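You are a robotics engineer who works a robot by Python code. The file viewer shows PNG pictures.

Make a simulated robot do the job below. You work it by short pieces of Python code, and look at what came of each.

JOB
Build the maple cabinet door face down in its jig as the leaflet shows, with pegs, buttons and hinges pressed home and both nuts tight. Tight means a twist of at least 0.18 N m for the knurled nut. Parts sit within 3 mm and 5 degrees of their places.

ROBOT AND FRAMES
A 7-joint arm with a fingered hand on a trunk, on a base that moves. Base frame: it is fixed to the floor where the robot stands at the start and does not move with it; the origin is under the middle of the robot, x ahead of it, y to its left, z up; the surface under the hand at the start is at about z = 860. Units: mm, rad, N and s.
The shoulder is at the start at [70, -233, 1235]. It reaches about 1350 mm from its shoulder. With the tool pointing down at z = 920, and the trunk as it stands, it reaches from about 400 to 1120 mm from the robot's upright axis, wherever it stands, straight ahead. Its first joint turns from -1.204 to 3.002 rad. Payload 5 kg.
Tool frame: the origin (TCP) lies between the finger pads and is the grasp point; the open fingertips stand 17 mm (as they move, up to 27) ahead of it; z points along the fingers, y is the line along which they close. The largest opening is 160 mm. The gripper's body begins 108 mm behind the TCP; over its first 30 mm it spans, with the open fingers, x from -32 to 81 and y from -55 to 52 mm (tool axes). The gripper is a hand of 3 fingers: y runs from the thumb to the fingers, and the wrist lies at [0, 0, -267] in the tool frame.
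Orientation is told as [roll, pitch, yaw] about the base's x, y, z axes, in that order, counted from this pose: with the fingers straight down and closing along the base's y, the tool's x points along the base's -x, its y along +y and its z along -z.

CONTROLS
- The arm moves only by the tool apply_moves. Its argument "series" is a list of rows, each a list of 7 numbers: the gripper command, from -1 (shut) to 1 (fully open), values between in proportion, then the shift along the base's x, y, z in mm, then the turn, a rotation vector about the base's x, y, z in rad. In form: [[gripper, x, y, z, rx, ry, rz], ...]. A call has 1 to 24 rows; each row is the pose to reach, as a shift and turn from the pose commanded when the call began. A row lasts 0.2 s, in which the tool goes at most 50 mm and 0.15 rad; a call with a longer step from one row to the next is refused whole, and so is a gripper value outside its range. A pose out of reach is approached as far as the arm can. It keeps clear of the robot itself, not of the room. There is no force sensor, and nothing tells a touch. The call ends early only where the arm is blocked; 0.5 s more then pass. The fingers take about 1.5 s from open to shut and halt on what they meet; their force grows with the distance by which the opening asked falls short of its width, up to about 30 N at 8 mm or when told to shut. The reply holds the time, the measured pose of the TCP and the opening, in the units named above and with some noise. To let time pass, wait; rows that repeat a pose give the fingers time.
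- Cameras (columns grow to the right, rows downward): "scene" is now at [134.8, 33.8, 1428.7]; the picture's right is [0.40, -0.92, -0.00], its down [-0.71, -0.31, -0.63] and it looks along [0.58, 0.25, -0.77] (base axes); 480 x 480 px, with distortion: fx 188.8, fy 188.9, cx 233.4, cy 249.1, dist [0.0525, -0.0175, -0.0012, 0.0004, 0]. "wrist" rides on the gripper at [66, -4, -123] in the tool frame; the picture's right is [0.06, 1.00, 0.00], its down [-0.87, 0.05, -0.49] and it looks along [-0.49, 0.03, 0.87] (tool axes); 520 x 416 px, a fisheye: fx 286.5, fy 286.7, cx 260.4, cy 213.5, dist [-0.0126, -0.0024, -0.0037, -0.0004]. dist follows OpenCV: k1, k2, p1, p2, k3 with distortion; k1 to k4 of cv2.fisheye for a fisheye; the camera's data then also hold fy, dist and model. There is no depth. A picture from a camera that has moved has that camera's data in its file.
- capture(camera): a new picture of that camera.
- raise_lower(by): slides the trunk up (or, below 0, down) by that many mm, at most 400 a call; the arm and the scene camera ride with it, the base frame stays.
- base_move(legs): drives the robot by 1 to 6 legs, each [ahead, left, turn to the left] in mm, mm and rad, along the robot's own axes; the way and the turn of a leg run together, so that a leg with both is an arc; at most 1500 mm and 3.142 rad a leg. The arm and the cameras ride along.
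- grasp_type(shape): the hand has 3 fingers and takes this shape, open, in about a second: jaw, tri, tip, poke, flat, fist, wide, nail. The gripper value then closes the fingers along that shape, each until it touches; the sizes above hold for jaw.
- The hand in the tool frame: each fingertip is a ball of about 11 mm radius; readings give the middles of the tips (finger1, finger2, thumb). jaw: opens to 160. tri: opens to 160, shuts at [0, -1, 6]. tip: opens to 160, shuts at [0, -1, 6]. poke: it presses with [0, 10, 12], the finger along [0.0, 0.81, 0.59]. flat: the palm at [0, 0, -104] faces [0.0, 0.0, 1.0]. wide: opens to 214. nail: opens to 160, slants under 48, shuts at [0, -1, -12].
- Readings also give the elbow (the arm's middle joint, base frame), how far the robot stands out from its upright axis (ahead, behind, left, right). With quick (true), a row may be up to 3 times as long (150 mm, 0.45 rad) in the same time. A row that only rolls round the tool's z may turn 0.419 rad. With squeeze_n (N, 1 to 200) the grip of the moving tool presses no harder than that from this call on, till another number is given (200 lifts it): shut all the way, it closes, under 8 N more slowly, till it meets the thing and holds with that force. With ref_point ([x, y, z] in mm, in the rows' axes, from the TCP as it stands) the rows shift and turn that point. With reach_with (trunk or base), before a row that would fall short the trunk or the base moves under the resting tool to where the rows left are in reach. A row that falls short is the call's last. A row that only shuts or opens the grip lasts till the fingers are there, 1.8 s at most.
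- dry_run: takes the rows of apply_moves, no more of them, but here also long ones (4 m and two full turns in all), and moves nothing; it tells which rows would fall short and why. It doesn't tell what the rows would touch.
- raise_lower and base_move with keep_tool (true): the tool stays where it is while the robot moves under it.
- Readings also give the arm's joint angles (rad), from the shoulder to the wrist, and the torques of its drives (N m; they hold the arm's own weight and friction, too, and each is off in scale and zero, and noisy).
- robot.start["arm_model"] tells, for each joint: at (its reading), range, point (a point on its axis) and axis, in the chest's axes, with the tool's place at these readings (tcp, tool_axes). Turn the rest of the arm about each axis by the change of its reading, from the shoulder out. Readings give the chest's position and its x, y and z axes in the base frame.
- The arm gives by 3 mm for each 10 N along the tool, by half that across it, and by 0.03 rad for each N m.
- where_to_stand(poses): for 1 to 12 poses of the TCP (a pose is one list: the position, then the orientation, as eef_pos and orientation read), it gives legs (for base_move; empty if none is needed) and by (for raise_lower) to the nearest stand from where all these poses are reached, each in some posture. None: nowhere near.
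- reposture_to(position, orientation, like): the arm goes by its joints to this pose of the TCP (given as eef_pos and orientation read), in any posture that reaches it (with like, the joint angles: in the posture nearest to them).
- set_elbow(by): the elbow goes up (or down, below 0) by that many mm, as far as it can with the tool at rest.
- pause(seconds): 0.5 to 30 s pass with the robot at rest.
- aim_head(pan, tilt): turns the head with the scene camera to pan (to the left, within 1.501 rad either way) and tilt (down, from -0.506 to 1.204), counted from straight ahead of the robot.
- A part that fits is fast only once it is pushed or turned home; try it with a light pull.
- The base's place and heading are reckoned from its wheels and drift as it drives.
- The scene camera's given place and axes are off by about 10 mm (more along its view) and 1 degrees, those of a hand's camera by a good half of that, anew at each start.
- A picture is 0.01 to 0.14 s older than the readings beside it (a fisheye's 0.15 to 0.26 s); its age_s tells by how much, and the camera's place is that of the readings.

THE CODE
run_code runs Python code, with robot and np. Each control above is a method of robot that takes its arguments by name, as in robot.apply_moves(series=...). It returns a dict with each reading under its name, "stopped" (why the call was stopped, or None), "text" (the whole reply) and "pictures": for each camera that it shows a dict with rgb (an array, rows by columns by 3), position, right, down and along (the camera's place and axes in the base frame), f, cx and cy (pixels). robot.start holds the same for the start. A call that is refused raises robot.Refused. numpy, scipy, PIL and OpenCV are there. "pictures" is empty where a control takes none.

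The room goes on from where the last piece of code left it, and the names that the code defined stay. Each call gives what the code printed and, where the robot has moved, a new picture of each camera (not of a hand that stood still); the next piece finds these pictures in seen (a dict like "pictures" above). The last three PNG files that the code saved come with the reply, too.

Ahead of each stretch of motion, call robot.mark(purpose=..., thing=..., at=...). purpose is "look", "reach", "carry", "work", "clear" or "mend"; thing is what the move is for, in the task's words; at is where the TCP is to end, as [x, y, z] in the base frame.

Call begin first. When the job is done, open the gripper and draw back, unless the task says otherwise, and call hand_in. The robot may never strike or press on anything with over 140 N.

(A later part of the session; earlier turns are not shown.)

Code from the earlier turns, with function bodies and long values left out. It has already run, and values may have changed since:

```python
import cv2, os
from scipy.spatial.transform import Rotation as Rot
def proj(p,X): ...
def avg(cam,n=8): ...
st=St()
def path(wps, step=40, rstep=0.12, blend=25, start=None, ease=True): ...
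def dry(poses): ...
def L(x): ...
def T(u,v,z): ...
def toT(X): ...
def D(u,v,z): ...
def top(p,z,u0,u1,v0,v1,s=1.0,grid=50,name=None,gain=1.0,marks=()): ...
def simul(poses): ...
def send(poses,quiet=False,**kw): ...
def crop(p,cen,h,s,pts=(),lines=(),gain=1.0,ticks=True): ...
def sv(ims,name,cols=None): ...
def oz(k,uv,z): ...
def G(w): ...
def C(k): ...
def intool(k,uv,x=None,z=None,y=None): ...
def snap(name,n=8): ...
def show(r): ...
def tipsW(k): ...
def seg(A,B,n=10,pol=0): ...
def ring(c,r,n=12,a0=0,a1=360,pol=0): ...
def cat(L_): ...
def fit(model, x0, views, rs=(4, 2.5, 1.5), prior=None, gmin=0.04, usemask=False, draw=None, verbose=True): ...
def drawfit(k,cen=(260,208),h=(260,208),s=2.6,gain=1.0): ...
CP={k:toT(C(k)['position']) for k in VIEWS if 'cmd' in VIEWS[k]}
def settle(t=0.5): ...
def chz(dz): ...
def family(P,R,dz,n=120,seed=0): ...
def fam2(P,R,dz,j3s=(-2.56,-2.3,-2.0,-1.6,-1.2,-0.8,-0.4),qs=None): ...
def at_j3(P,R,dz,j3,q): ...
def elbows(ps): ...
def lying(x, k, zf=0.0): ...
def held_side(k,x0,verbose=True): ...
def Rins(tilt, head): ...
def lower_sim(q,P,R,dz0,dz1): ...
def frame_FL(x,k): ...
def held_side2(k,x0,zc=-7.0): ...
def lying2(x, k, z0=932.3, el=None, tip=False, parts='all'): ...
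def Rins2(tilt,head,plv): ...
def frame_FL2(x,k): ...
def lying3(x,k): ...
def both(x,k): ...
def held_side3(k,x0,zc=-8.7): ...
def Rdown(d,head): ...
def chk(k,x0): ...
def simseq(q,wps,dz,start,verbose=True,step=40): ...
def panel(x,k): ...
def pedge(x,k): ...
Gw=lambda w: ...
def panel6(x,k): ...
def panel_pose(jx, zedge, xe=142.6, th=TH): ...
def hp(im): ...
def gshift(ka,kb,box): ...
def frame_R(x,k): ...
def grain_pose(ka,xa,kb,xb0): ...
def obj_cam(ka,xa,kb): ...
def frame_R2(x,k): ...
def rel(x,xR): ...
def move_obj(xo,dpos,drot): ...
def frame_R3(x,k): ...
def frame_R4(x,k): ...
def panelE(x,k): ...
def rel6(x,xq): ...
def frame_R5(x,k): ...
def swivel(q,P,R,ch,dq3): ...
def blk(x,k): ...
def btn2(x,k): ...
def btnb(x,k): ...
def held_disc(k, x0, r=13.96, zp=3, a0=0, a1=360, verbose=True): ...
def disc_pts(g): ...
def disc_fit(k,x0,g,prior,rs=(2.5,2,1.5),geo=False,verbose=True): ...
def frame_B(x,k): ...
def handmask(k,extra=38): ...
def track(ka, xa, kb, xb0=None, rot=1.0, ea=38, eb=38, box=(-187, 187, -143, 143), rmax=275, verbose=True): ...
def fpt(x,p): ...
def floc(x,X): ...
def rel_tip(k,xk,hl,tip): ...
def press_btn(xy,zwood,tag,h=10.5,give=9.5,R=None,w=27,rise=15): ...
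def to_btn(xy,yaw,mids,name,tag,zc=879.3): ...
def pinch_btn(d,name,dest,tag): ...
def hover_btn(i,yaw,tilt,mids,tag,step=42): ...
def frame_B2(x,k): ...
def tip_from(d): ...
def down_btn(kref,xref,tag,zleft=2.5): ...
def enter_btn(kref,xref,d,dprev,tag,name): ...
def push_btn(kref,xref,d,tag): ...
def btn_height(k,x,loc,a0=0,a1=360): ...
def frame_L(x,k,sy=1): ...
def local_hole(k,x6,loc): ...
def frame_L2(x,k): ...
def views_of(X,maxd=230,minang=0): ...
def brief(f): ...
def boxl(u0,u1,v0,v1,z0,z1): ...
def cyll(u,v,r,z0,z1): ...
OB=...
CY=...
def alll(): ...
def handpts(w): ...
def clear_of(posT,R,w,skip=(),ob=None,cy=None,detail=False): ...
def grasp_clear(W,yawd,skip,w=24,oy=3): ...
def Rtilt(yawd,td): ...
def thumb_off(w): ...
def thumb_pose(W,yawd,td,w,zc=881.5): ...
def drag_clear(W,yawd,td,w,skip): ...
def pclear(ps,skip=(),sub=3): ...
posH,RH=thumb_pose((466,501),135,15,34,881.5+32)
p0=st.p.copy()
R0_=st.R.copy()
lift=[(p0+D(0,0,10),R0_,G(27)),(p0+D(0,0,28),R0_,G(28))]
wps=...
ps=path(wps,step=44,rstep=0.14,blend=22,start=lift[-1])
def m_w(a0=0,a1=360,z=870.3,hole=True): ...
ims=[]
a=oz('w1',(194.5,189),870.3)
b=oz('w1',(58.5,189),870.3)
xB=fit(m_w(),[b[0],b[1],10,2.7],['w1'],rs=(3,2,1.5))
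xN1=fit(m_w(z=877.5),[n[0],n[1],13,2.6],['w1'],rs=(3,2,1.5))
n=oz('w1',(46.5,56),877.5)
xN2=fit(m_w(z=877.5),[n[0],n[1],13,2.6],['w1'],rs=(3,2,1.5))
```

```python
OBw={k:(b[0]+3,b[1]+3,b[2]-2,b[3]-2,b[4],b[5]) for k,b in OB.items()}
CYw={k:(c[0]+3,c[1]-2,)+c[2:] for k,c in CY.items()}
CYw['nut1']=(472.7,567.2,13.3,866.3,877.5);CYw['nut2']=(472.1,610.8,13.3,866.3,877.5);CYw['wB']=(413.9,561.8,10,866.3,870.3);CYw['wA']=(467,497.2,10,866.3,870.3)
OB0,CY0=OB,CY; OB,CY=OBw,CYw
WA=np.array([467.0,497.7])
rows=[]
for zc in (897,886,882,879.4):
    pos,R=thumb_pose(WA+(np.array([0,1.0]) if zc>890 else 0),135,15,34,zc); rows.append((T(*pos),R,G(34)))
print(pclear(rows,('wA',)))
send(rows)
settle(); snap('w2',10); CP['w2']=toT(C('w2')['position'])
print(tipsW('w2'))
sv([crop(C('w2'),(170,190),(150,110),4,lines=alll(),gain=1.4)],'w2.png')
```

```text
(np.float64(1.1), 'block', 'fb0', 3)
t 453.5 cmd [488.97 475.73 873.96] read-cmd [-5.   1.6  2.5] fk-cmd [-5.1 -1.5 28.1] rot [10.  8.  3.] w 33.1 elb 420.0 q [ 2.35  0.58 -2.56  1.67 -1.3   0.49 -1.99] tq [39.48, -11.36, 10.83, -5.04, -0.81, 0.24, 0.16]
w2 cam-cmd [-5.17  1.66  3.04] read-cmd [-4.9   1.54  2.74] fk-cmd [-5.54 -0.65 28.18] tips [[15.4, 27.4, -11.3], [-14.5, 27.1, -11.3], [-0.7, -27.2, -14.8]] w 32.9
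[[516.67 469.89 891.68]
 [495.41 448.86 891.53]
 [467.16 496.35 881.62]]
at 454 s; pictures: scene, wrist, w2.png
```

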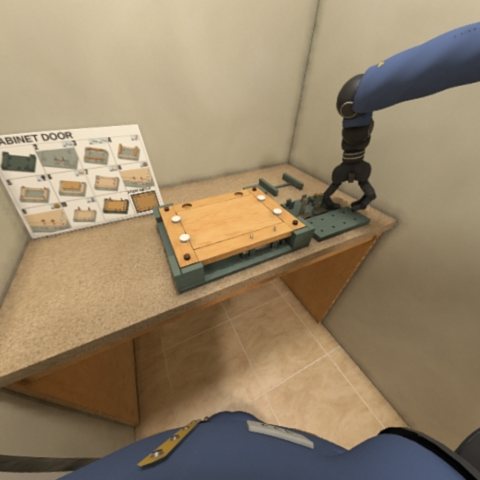

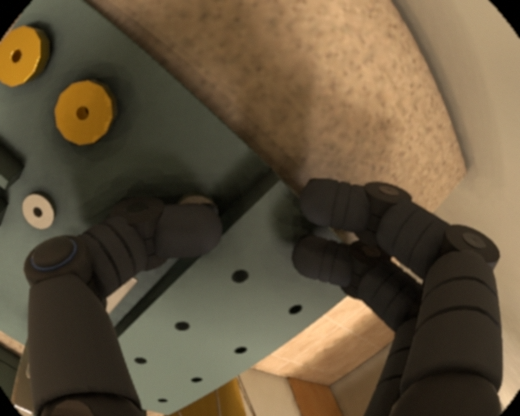

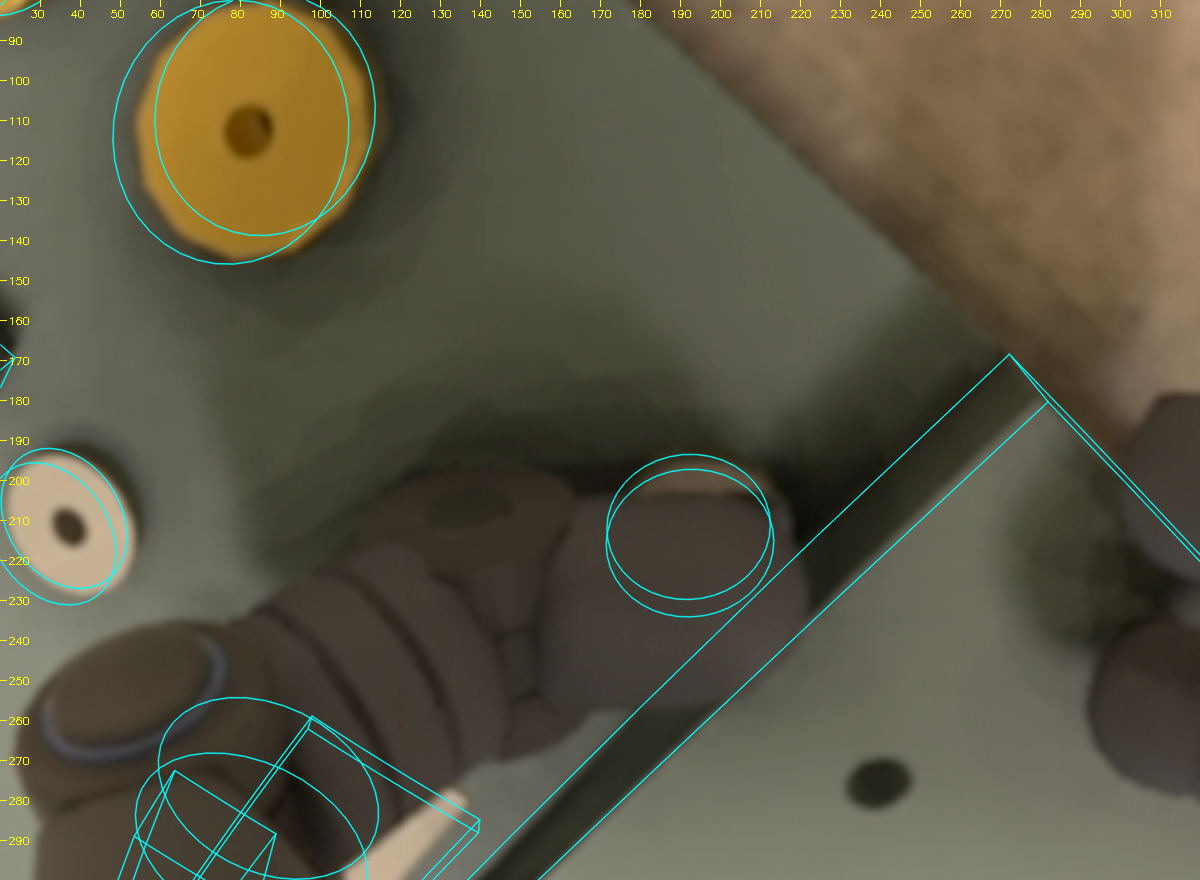

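```python
WG=np.array([475.0,531.0])
rows=[]
for t,y in ((0.08,135),(0.22,136.5),(0.4,139),(0.58,143),(0.76,149),(0.91,155),(1.0,159)):
    W=WA+(WG-WA)*t
    pos,R=thumb_pose(W,y,15,34,880.3); rows.append((T(*pos),R,G(34)))
print(pclear(rows,('wA',)), grasp_clear(WG,160,('wA',)))
robot.mark(purpose='work',thing='first washer (slide it clear of the tray block)',at=L(rows[-1][0]))
send(rows)
settle(); snap('w3',10); CP['w3']=toT(C('w3')['position'])
print(tipsW('w3'))
CY['wA']=(WG[0],WG[1],10,866.3,870.3)
sv([crop(C('w3'),(200,190),(150,110),4,lines=alll(),gain=1.4)],'w3.png')
```

```text
(np.float64(1.4), 'block', 'fb0', 0) (np.float64(6.16594169998891), 'block', 'fb0')
t 455.9 cmd [504.   519.87 874.86] read-cmd [-3.1  1.   3.1] fk-cmd [-6.1 -2.6 29.2] rot [ 2. 16.  1.] w 34.3 elb 418.0 q [ 2.33  0.56 -2.53  1.62 -1.25  0.42 -2.4 ] tq [39.45, -11.56, 11.16, -6.77, 0.35, -0.63, 0.23]
w3 cam-cmd [-4.37  1.05  2.82] read-cmd [-3.26  0.82  3.24] fk-cmd [-5.54 -2.39 29.57] tips [[15.4, 27.4, -11.3], [-14.5, 27.1, -11.3], [0.2, -29.7, -12.3]] w 34.4
[[531.67 525.83 892.59]
 [520.77 497.99 892.54]
 [474.33 531.37 879.4 ]]
at 457 s; pictures: scene, wrist, w3.png
```

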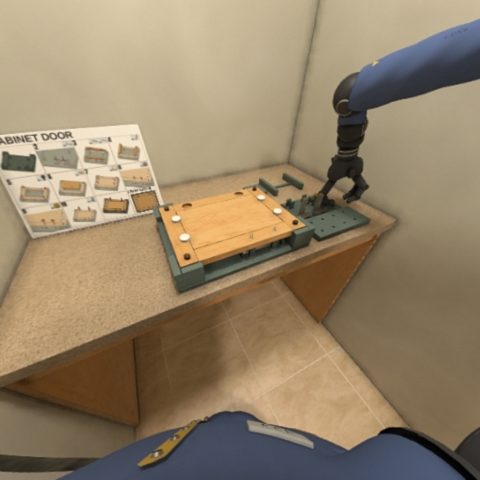

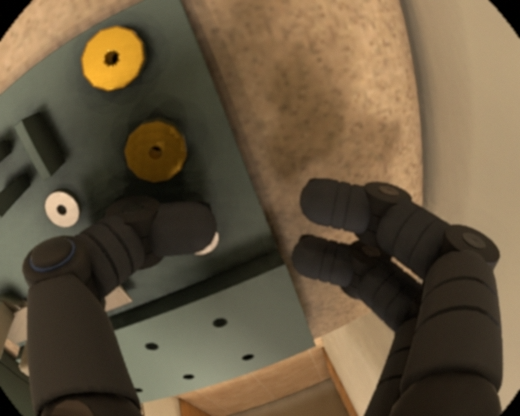

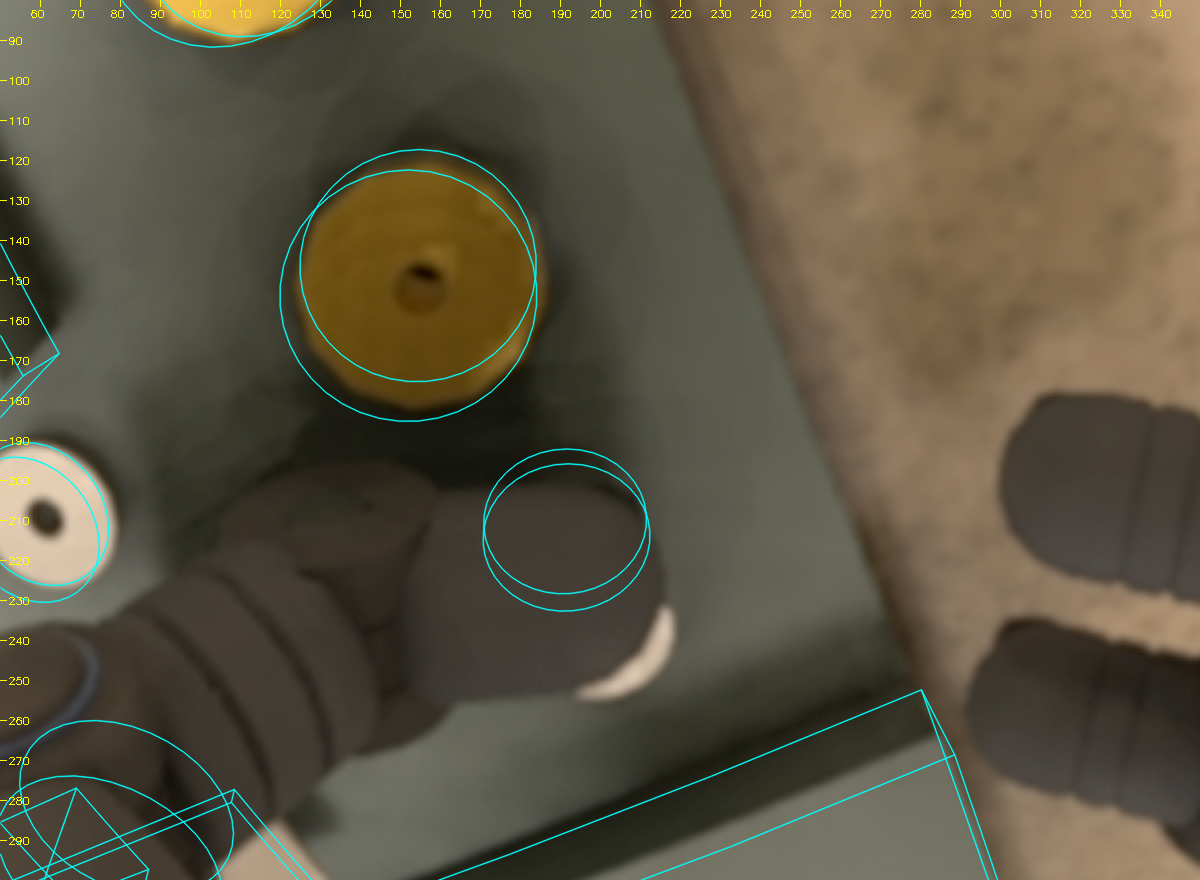

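```python
def rig6(x,P,c):
    Rm=Rot.from_rotvec(np.array(x[3:6])*1e-3).as_matrix()
    return (np.asarray(P)-c)@Rm.T+c+np.array(x[:3]),Rm
REF=dict(wB=(xB[0],xB[1],870.3,9.85,2.57),nut1=(xN1[0],xN1[1],877.5,13.05,2.68),nut2=(xN2[0],xN2[1],877.5,13.0,2.68))
def tray_fit(k,names,x0=None,edge=True,verbose=True):
    c=np.array([470,540,870.])
    def m(x,kk):
        L_=[]
        for n in names:
            u,v,z,r,rh=REF[n]; L_+= [ring((u,v,z),r,n=24),ring((u,v,z),rh,n=10)]
        if edge is not None and edge is not False: L_.append(seg((480,484.5,881),(503,484.8,881),n=8) if edge is True else edge)
        P,Tn,pol=cat(L_); P2,Rm=rig6(x,P,c); return P2,Tn@Rm.T,pol
    x0=np.zeros(6) if x0 is None else np.array(x0,float)
    x=fit(m,x0,[k],rs=(7,5,3,2,1.5),prior=(5,5,5,15,15,8),verbose=verbose)
    return x,c
try:
    x6,c6=tray_fit('w3',['wB','nut1','nut2'])
except Exception as e:
    import traceback; traceback.print_exc()
im1=drawfit('w3',(170,170),(160,150),3.5,1.4)
pts=[(217.5,233),(218.5,239),(216,246),(211,251),(204,254),(197,254.5)]
Q=np.array([oz('w3',p,870.3+x6[2]) for p in pts])
from scipy.optimize import least_squares
cc=least_squares(lambda c:np.hypot(*(Q[:,:2]-c).T)-9.85,[474,520]).x
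print(cc, cc-x6[:2])
sv([im1],'w3f.png')
```

```text
fit [ 0.73 -0.61 -4.6   1.31  7.83  2.02] sd [0.06 0.04 0.1  2.2  1.67 0.87] n 108 med px 0.18
[471.87 513.34] [471.14 513.95]
at 457 s; pictures: w3f.png
```

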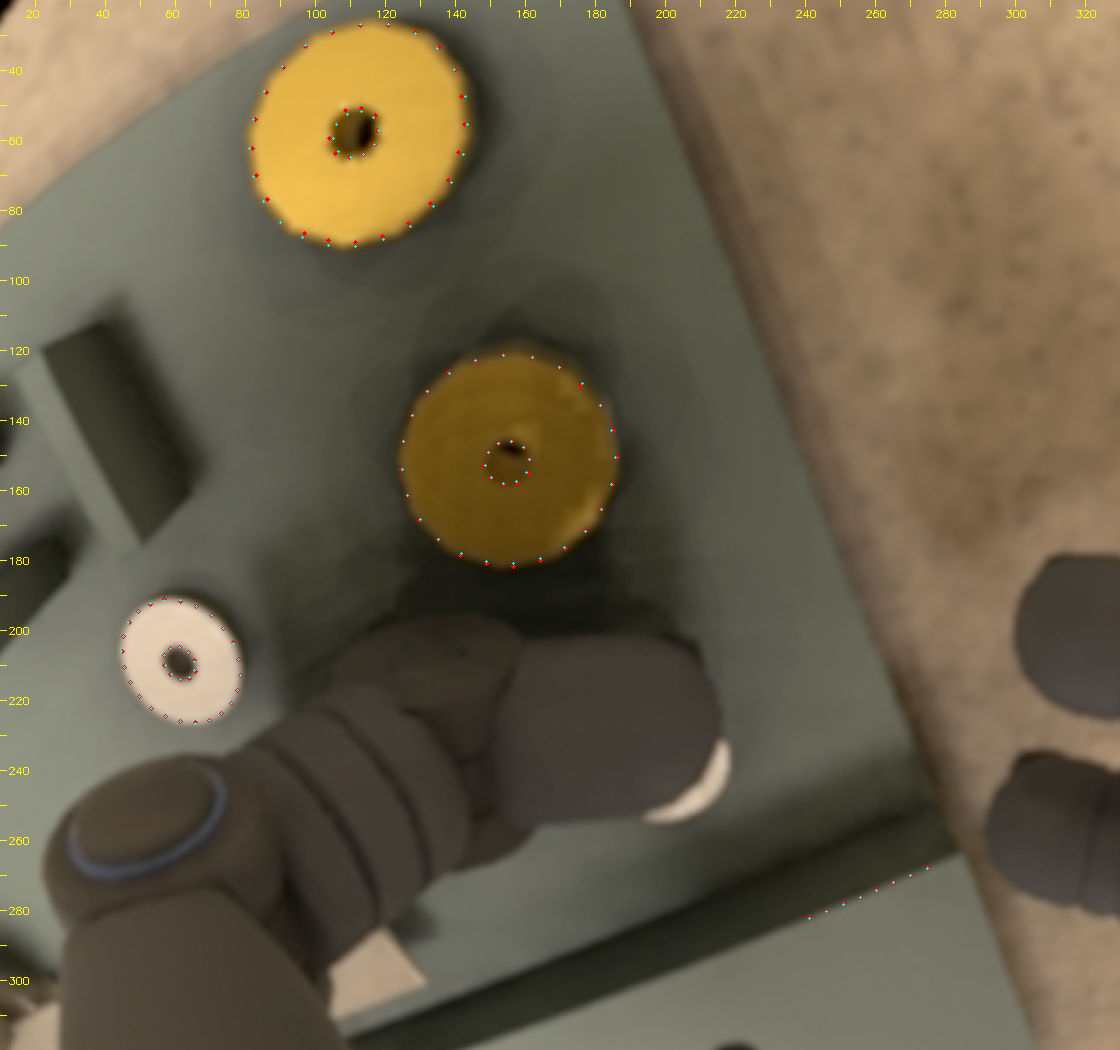

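```python
sv([crop(C('w1'),(150,225),(90,55),7,gain=2.4),crop(C('w1'),(375,235),(90,65),7,gain=2.4)],'th.png',cols=1)
for h in (8,10,12,14,16):
    print(h,'fa',intool('w1',(388,190),x=15.4+h).round(1),'fb',intool('w1',(371,251),x=-14.5+h).round(1),'th',intool('w1',(135,207),x=h).round(1))
for z in (-6,-3,0,3): print('nail',intool('w1',(212,207),z=z).round(1))
```

```text
8 fa [ 23.4  54.9 -14.4] fb [ -6.5  53.4 -17.7] th [  8.  -55.6 -12.3]
10 fa [ 25.4  52.3 -19.1] fb [ -4.5  51.9 -20.5] th [ 10.  -53.9 -15.9]
12 fa [ 27.4  49.7 -23.8] fb [ -2.5  50.4 -23.2] th [ 12.  -52.1 -19.5]
14 fa [ 29.4  47.1 -28.5] fb [ -0.5  48.8 -25.9] th [ 14.  -50.3 -23. ]
16 fa [ 31.4  44.5 -33.3] fb [  1.5  47.3 -28.6] th [ 16.  -48.5 -26.6]
nail [  6.3 -20.8  -6. ]
nail [  4.7 -21.3  -3. ]
nail [  3.1 -21.8  -0. ]
nail [  1.4 -22.2   3. ]
at 457 s; pictures: th.png
```

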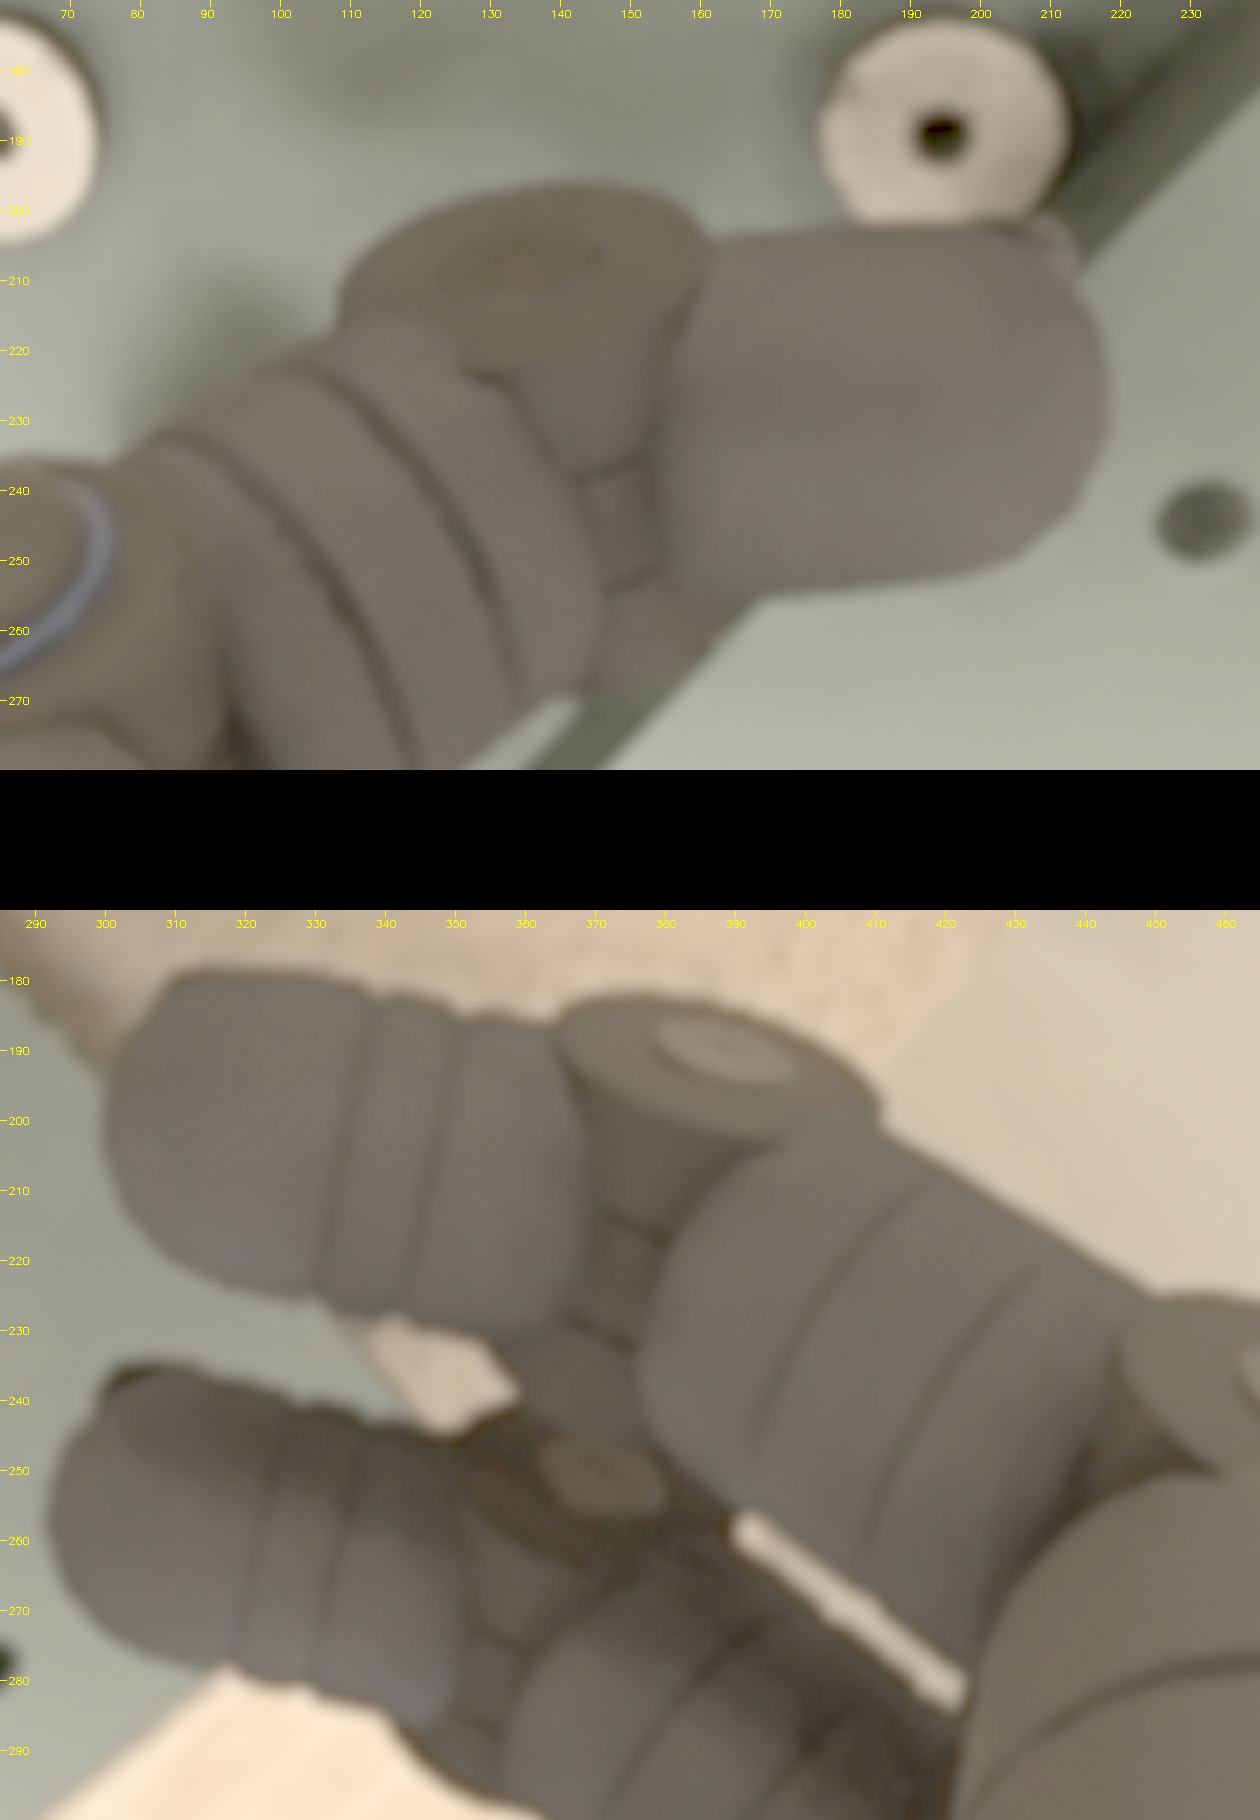

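```python
def blobs(k,z,box=(280,510,385,484)):
    im=top(C(k),z,box[0],box[1],box[2],box[3],s=6,grid=10000)
    g=cv2.GaussianBlur(im.astype(float).mean(2),(0,0),2)
    bg=cv2.medianBlur(g.astype(np.uint8),121).astype(float)
    m=((g<0.55*bg)&(g>0)).astype(np.uint8)
    n,lab,stt,cen=cv2.connectedComponentsWithStats(m)
    out=[]
    for i in range(1,n):
        a=stt[i,4]/36
        if 20<a<70 and max(stt[i,2],stt[i,3])<70: out.append((box[0]+cen[i,0]/6,box[3]-cen[i,1]/6,a))
    return np.array(sorted(out))
for k in ['w1','w2','w3','e10','d10','c10','b1','q18a']:
    print(k,CP.get(k),'\n',blobs(k,881).round(1).tolist())
sc=avg('scene',10)
uv=proj(sc,T(480,520,885))
sv([crop(sc,uv,(45,40),14,gain=1.5)],'sc.png')
```

```text
w1 [ 512.17  550.42 1021.93] 
 [[306.5, 406.0, 41.8], [356.5, 457.4, 49.0], [357.1, 406.8, 47.2], [407.0, 458.2, 52.7], [407.7, 407.6, 51.0], [457.5, 459.0, 51.2], [458.3, 408.4, 53.6], [491.5, 424.3, 30.0]]
w2 [513.81 545.88 988.47] 
 [[282.6, 461.2, 28.6], [292.1, 449.1, 46.0], [314.1, 408.9, 36.5], [362.4, 458.6, 45.2], [363.1, 409.8, 43.0], [411.3, 459.6, 49.1], [412.2, 410.8, 47.4], [460.2, 460.5, 52.7], [461.0, 411.7, 50.8]]
w3 [498.1  594.49 989.08] 
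 [[332.6, 415.1, 37.5], [364.4, 412.9, 21.6], [411.3, 463.1, 47.2], [412.1, 414.5, 42.1], [459.9, 464.0, 49.3], [460.7, 415.4, 44.0]]
e10 [385.16 396.1  997.92] 
 [[307.9, 407.3, 57.9], [357.6, 408.2, 60.4], [407.3, 409.1, 60.1], [456.1, 459.5, 51.8], [456.8, 410.0, 56.2]]
d10 [275.29 398.86 998.15] 
 [[286.8, 479.5, 46.2], [309.1, 407.4, 52.1], [358.4, 408.1, 56.9], [407.9, 408.9, 45.3], [417.8, 444.8, 39.9]]
c10 [346.99 487.26 998.21] 
 [[308.8, 408.0, 58.6], [358.3, 408.9, 57.1], [404.0, 399.2, 25.0], [428.5, 481.5, 31.2], [457.0, 460.4, 36.8], [457.6, 410.6, 54.2]]
b1 [ 387.47  454.67 1016.69] 
 [[359.6, 409.9, 54.4], [409.1, 410.5, 55.7], [457.8, 411.5, 39.6]]
q18a None 
 [[306.5, 408.3, 43.7], [350.4, 451.4, 30.6], [356.4, 409.2, 52.7], [406.2, 409.7, 51.2]]
at 457 s; pictures: sc.png
```

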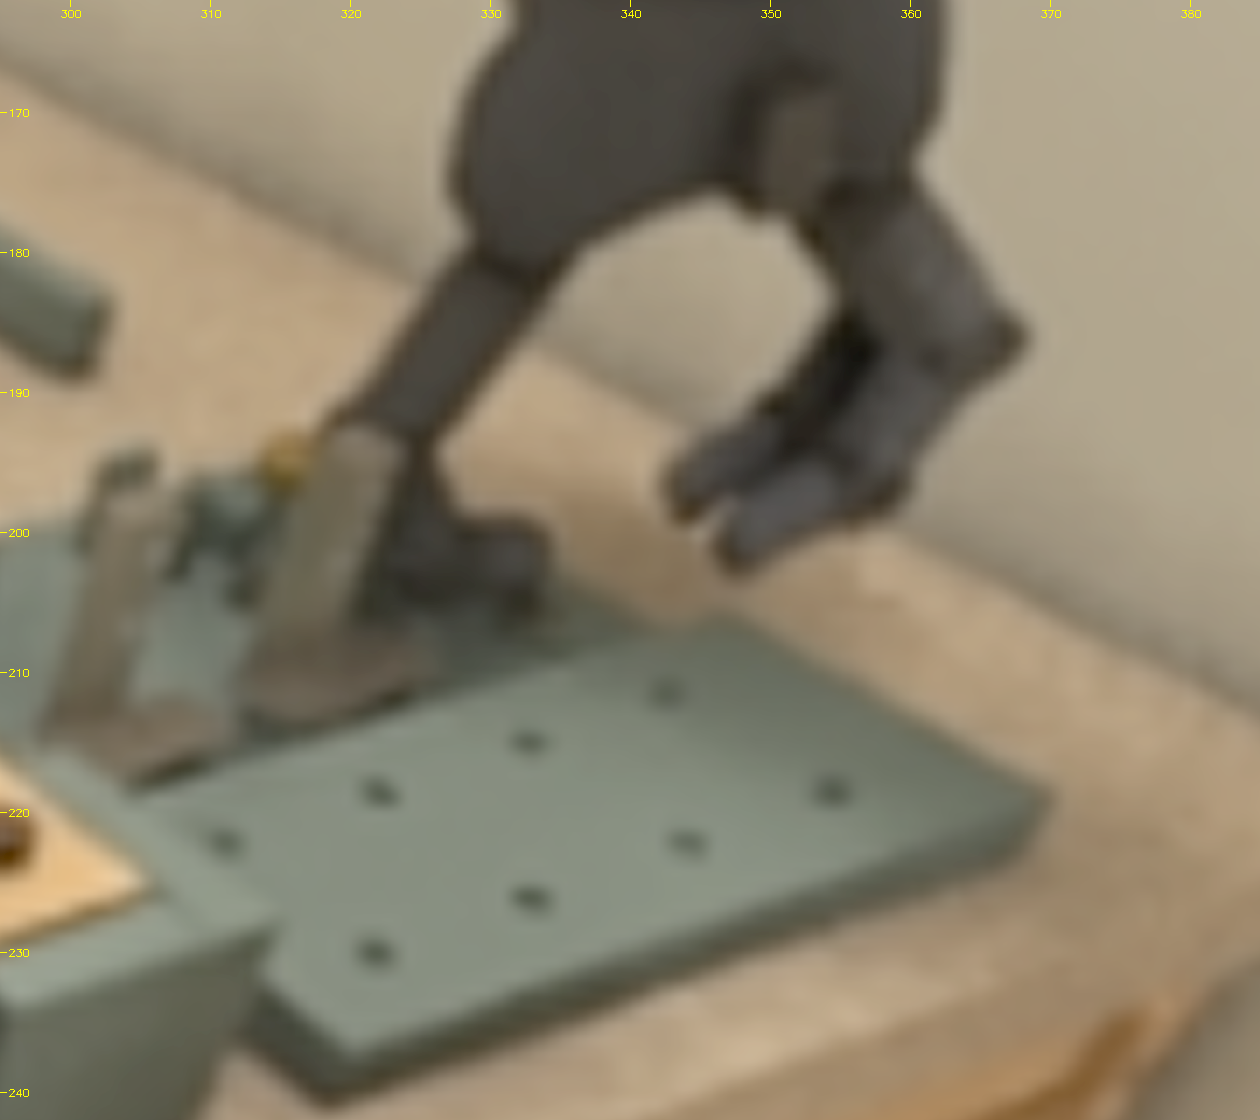

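```python
ang=0.017
HOL=np.array([[457.5+50*(-i*np.cos(ang)+j*np.sin(ang)),459.5+50*(-i*np.sin(ang)-j*np.cos(ang)),881] for i in range(4) for j in range(2)])
c6=np.array([440,480,881.])
def view_x(k,extra=None):
    B=blobs(k,881); pr=[]
    for b in B:
        d=np.hypot(*(HOL[:,:2]-b[:2]).T); i=d.argmin()
        if d[i]<8 and b[2]>40: pr.append((i,proj(C(k),T(b[0],b[1],881))))
    return pr
ks=['w1','w2','w3','e10','q18a','c10']
PR={k:view_x(k) for k in ks}
# centre pixels of washer B / nuts by ring fits
PX={}
for k,n,guess,z,r in [('w1','wB',None,870.3,9.85),('w2','wB',(37,211.5),870.3,9.85),('w3','wB',(61,209),870.3,9.85),('e10','wB',(128,299.5),870.3,9.85),('q18a','wB',(9,104.5),870.3,9.85),
                      ('w1','nut1',None,877.5,13),('w2','nut1',(82,112.5),877.5,13),('w3','nut1',(155,152),877.5,13),('w1','wA',(194.5,189),870.3,9.85),('q18a','wA',None,870.3,9.85),('e10','wA',(74.5,200),870.3,9.85),('c10','nut1',None,877.5,13)]:
    g=oz(k,guess,z)[:2] if guess else {'wB':(412.5,562.5),'nut1':(471,568),'wA':(464,500)}[n]
    if (k,n) in (('e10','wA'),('q18a','wB')): PX[k,n]=(np.array(guess),None); continue
    if (k,n)==('c10','nut1'): continue
    x=fit(m_w(z=z) if (k,n)!=('w1','wA') else m_w(-50,160),[g[0],g[1],r,2.6],[k],rs=(4,3,2,1.5),verbose=False)
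    PX[k,n]=(proj(C(k),T(x[0],x[1],z)),x[2]); print(k,n,np.round(x,2))
names=['wA','wB','nut1']
def res(v):
    out=[]
    for a,k in enumerate(ks):
        x=v[6*a:6*a+6]
        for i,uv in PR[k]: out+=list((proj(C(k),T(*rig6(x,HOL[i],c6)[0]))-uv)/0.3)
        for b,n in enumerate(names):
            if (k,n) in PX: out+=list((proj(C(k),T(*rig6(x,v[36+3*b:39+3*b],c6)[0]))-PX[k,n][0])/0.3)
        out+=list(x/np.array([5,5,5,10,10,10]))
    return np.array(out)
s=least_squares(res,np.r_[np.zeros(36),464,500,870,412,562,870,470,568,877],loss='soft_l1')
print(s.x[:36].reshape(6,6).round(1)); print(s.x[36:].reshape(3,3).round(2)); print(np.sqrt(np.diag(np.linalg.inv(s.jac.T@s.jac)))[36:].round(2), np.abs(s.fun).mean())
```

```text
w1 wB [413.86 561.83   9.85   2.57]
w2 wB [417.01 560.04   9.54   2.59]
w3 wB [417.38 562.2    9.5    2.56]
e10 wB [414.67 562.78   9.69   2.51]
w1 nut1 [472.71 567.2   13.08   2.68]
w2 nut1 [474.45 565.35  12.72   2.69]
w3 nut1 [474.36 567.59  12.62   2.7 ]
w1 wA [467.02 497.19   9.85   2.55]
q18a wA [464.63 499.66   9.68   2.72]
[[ 0.6  0.3  1.4  0.6  1.1 -2.9]
 [ 1.4 -1.1 -2.5  1.1  2.3 -0.5]
 [ 1.3  0.7 -3.1 -0.5  0.9 -0.2]
 [-0.9  0.5 -1.  -1.4  2.4  0.7]
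 [-2.2  1.2 -0.2 -3.2 -1.7 -0. ]
 [-0.   0.5 -0.9  0.3 -1.3  1. ]]
[[466.96 498.12 871.41]
 [415.23 561.12 872.23]
 [472.76 566.56 879.38]]
[0.47 0.28 0.79 0.33 0.23 0.52 0.31 0.27 0.92] 0.4718273751380193
at 457 s; pictures: none, as the robot has not moved
```

```python
FL=867.0; WT=872.0; NT=879.3
for k in ('wA','wB'): CY[k]=CY[k][:3]+(FL,WT)
for k in ('nut1','nut2'): CY[k]=CY[k][:3]+(FL,NT)
CY['wA']=(472,515,9.7,FL,WT)
def handpts(w):
    yt=w/2+10.6
    P=[];Rr=[];lab=[]
    def chain(js,rs,name):
        for i in range(len(js)-1):
            for t in np.linspace(0,1,7):
                P.append(np.array(js[i])*(1-t)+np.array(js[i+1])*t);Rr.append(rs[i]*(1-t)+rs[i+1]*t);lab.append(f'{name}{i}')
    for sx,nm in ((15,'fa'),(-15,'fb')):
        chain([(sx,yt,-11.8),(sx,yt+23.5,-22.4),(sx,65+(yt-24)*0.6,-56),(sx,40,-104)],[10.6,11.8,15,16],nm)
    chain([(0,-yt-1,-13.3),(0,-yt-24.5,-20.6),(0,-75-(yt-24)*0.6,-56),(0,-42,-104)],[11.7,12.8,15,16],'th')
    return np.array(P),np.array(Rr),lab
rows=[]
for W,y,td,w,zc in (((475,531),159,14,35,890),((474,524),159,9,39,902),((472.3,514.5),159,4,43,908)):
    pos,R=thumb_pose(W,y,td,w,zc); rows.append((T(*pos),R,G(w)))
print(pclear(rows,('wA',)),simul(rows))
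for W in ((472,515),(474,531)):
    pos,R=thumb_pose(W,159,4,43,883.5); print([(round(a,1),b,c) for a,b,c in clear_of(pos,R,43,('wA',),detail=True)[:3]])
robot.mark(purpose='mend',thing='first washer (slid only half way)',at=L(T(*thumb_pose((472.3,515),159,4,43,882.5)[0])))
send(rows)
settle(); snap('w4',10); CP['w4']=toT(C('w4')['position'])
print(tipsW('w4'))
sv([crop(C('w4'),(200,190),(150,110),4,lines=alll(),gain=1.4)],'w4.png')
```

```text
(np.float64(7.9), 'nut1', 'th0', 0) (array([ 2.37,  0.67, -2.51,  1.62, -1.23,  0.52, -2.46]), np.float64(453.9107981246246), np.float64(0.001631698886461249))
[(np.float64(8.7), 'block', 'fb0'), (np.float64(8.7), 'arm2', 'th1'), (np.float64(15.9), 'plate2', 'th1')]
[(np.float64(9.0), 'nut1', 'th0'), (np.float64(12.5), 'block', 'fb0'), (np.float64(15.7), 'arm2', 'th1')]
t 458.2 cmd [503.99 502.33 897.04] read-cmd [-1.3  0.1  1.5] fk-cmd [-2.6 -3.6 25.9] rot [ 1. -2.  2.] w 42.0 elb 460.0 q [ 2.34  0.7  -2.45  1.61 -1.28  0.48 -2.48] tq [45.37, -16.18, 16.41, -7.31, -0.22, 0.15, 0.18]
w4 cam-cmd [-1.17 -0.41  0.12] read-cmd [-1.54  0.14  1.36] fk-cmd [-2.57 -3.58 25.9 ] tips [[14.6, 31.1, -12.4], [-14.8, 31.7, -11.4], [0.1, -34.0, -12.7]] w 42.0
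[[537.35 505.25 911.64]
 [527.5  477.54 910.7 ]
 [471.49 514.84 907.26]]
at 459 s; pictures: scene, wrist, w4.png
```

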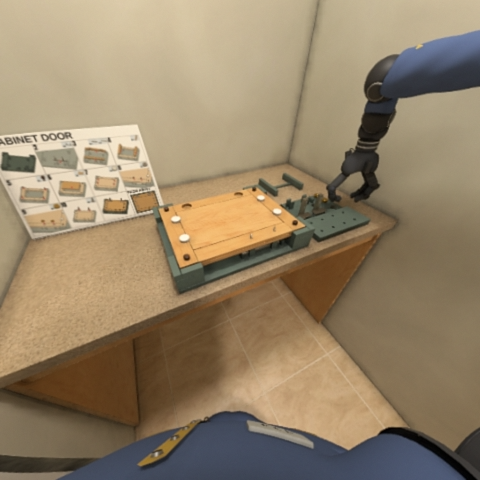

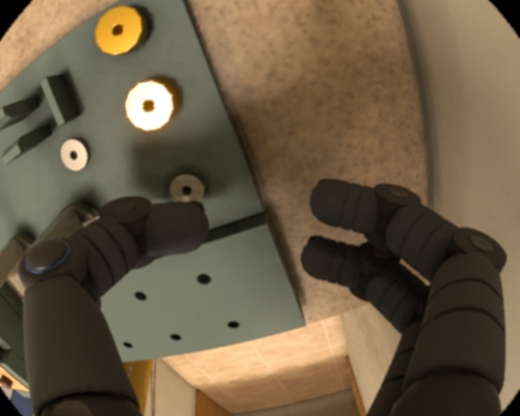

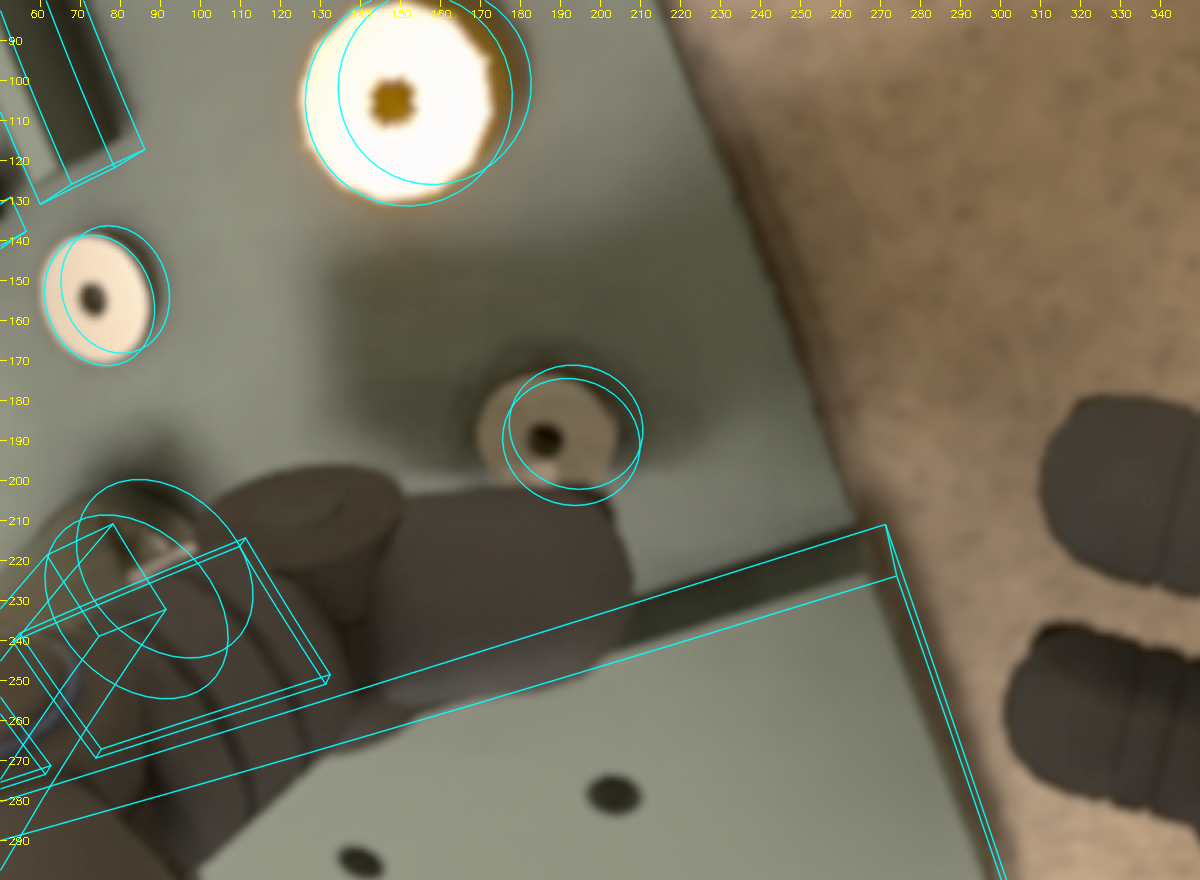

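```python
REF=dict(wB=(415.2,561.1,872.0,9.68,2.55),nut1=(472.8,566.6,879.3,12.8,2.68),nut2=(472.2,609.8,879.3,12.8,2.68))
def tray_fit(k,names,holes=(0,1,2,3),x0=None,verbose=True,rs=(7,5,3,2,1.5)):
    c=np.array([470,530,872.])
    def m(x,kk):
        L_=[]
        for n in names:
            u,v,z,r,rh=REF[n]; L_+= [ring((u,v,z),r,n=20),ring((u,v,z),rh,n=8)]
        for i in holes: L_.append(ring(HOL[i],4.1,n=14))
        P,Tn,pol=cat(L_); P2,Rm=rig6(x,P,c); return P2,Tn@Rm.T,pol
    x0=np.zeros(6) if x0 is None else np.array(x0,float)
    return fit(m,x0,[k],rs=rs,prior=(5,5,5,8,8,8),verbose=verbose)
x6=tray_fit('w4',['wB','nut1','nut2'])
im1=drawfit('w4',(160,190),(150,180),3,1.3)
a=oz('w4',(186.5,190),WT+x6[2])
xA=fit(m_w(-30,170,z=WT+x6[2]),[a[0],a[1],9.7,2.6],['w4'],rs=(3,2,1.5))
sv([im1,drawfit('w4',(186,190),30,8,1.6)],'w4f.png')
```

```text
fit [-2.29  1.03 -0.9  -5.13  6.25  0.38] sd [0.07 0.06 0.16 1.38 2.01 0.74] n 137 med px 0.34
fit [468.54 516.19   9.82   2.62] sd [0.05 0.07 0.06 0.06] n 42 med px 0.09
at 459 s; pictures: w4f.png
```

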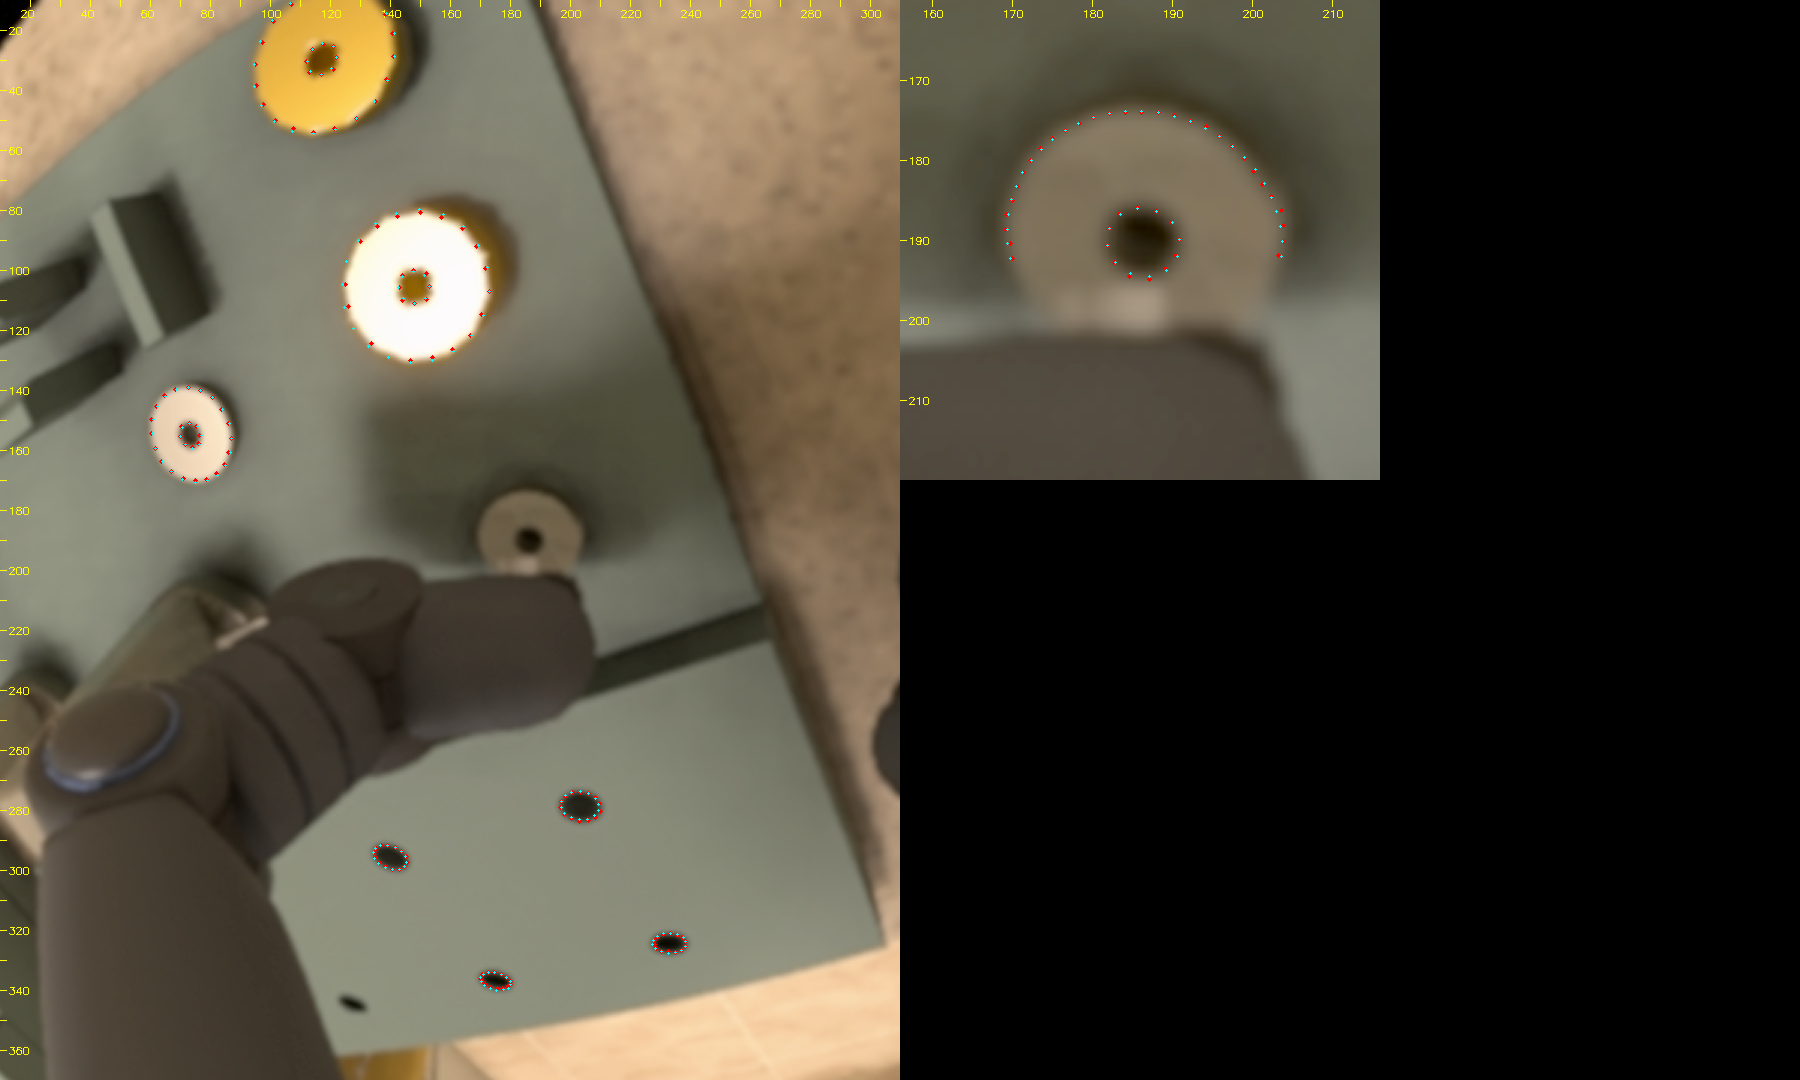

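```python
W0_=np.array([467.6,515.8]); W1_=np.array([470.6,533.0])
rows=[]
for zc in (895,886,881.3,881.3):
    pos,R=thumb_pose(W0_,159,4,43,zc); rows.append((T(*pos),R,G(43)))
rows2=[]
for t in (0.12,0.35,0.6,0.85,1):
    pos,R=thumb_pose(W0_+(W1_-W0_)*t,159,4,43,881.3); rows2.append((T(*pos),R,G(43)))
print(pclear(rows+rows2,('wA',)))
send(rows,quiet=True); show(st.last)
robot.mark(purpose='work',thing='first washer (slide it clear of the tray block)',at=L(rows2[-1][0]))
send(rows2)
settle(); snap('w5',10); CP['w5']=toT(C('w5')['position'])
print(tipsW('w5'))
x6=tray_fit('w5',['wB','nut1','nut2'],x0=(-2,1,-2,0,0,0))
CY['wA']=(W1_[0]+1,W1_[1],9.7,FL+x6[2],WT+x6[2])
sv([crop(C('w5'),(200,200),(120,90),5,lines=alll(),gain=1.6)],'w5.png')
```

```text
(np.float64(3.8), 'block', 'fb0', 2)
t 460.0 cmd [499.29 503.63 870.34] read-cmd [-1.7 -0.7  0.6] fk-cmd [-4.3 -3.3 26.4] rot [2. 6. 4.] w 42.5 elb 467.0 q [ 2.31  0.71 -2.44  1.63 -1.26  0.46 -2.45] tq [41.41, -14.75, 14.37, -5.98, -0.2, 0.01, 0.16]
t 461.4 cmd [502.29 520.83 870.34] read-cmd [-0.5 -0.4  2.5] fk-cmd [-4.  -2.6 28.1] rot [ 1. 12.  3.] w 42.4 elb 462.0 q [ 2.29  0.69 -2.43  1.58 -1.25  0.48 -2.47] tq [42.16, -14.38, 14.27, -5.28, 0.05, -0.03, 0.22]
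w5 cam-cmd [-2.87 -0.4   2.08] read-cmd [-0.66 -0.03  2.46] fk-cmd [-3.66 -1.78 28.14] tips [[14.6, 31.1, -12.4], [-14.8, 31.7, -11.4], [0.2, -34.2, -12.8]] w 42.3
[[535.81 523.7  884.58]
 [525.95 496.   883.65]
 [469.75 533.46 881.05]]
fit [-1.56  0.2  -2.9  -6.59  2.43  1.53] sd [0.07 0.05 0.13 1.02 1.65 0.63] n 129 med px 0.28
at 462 s; pictures: scene, wrist, w5.png
```

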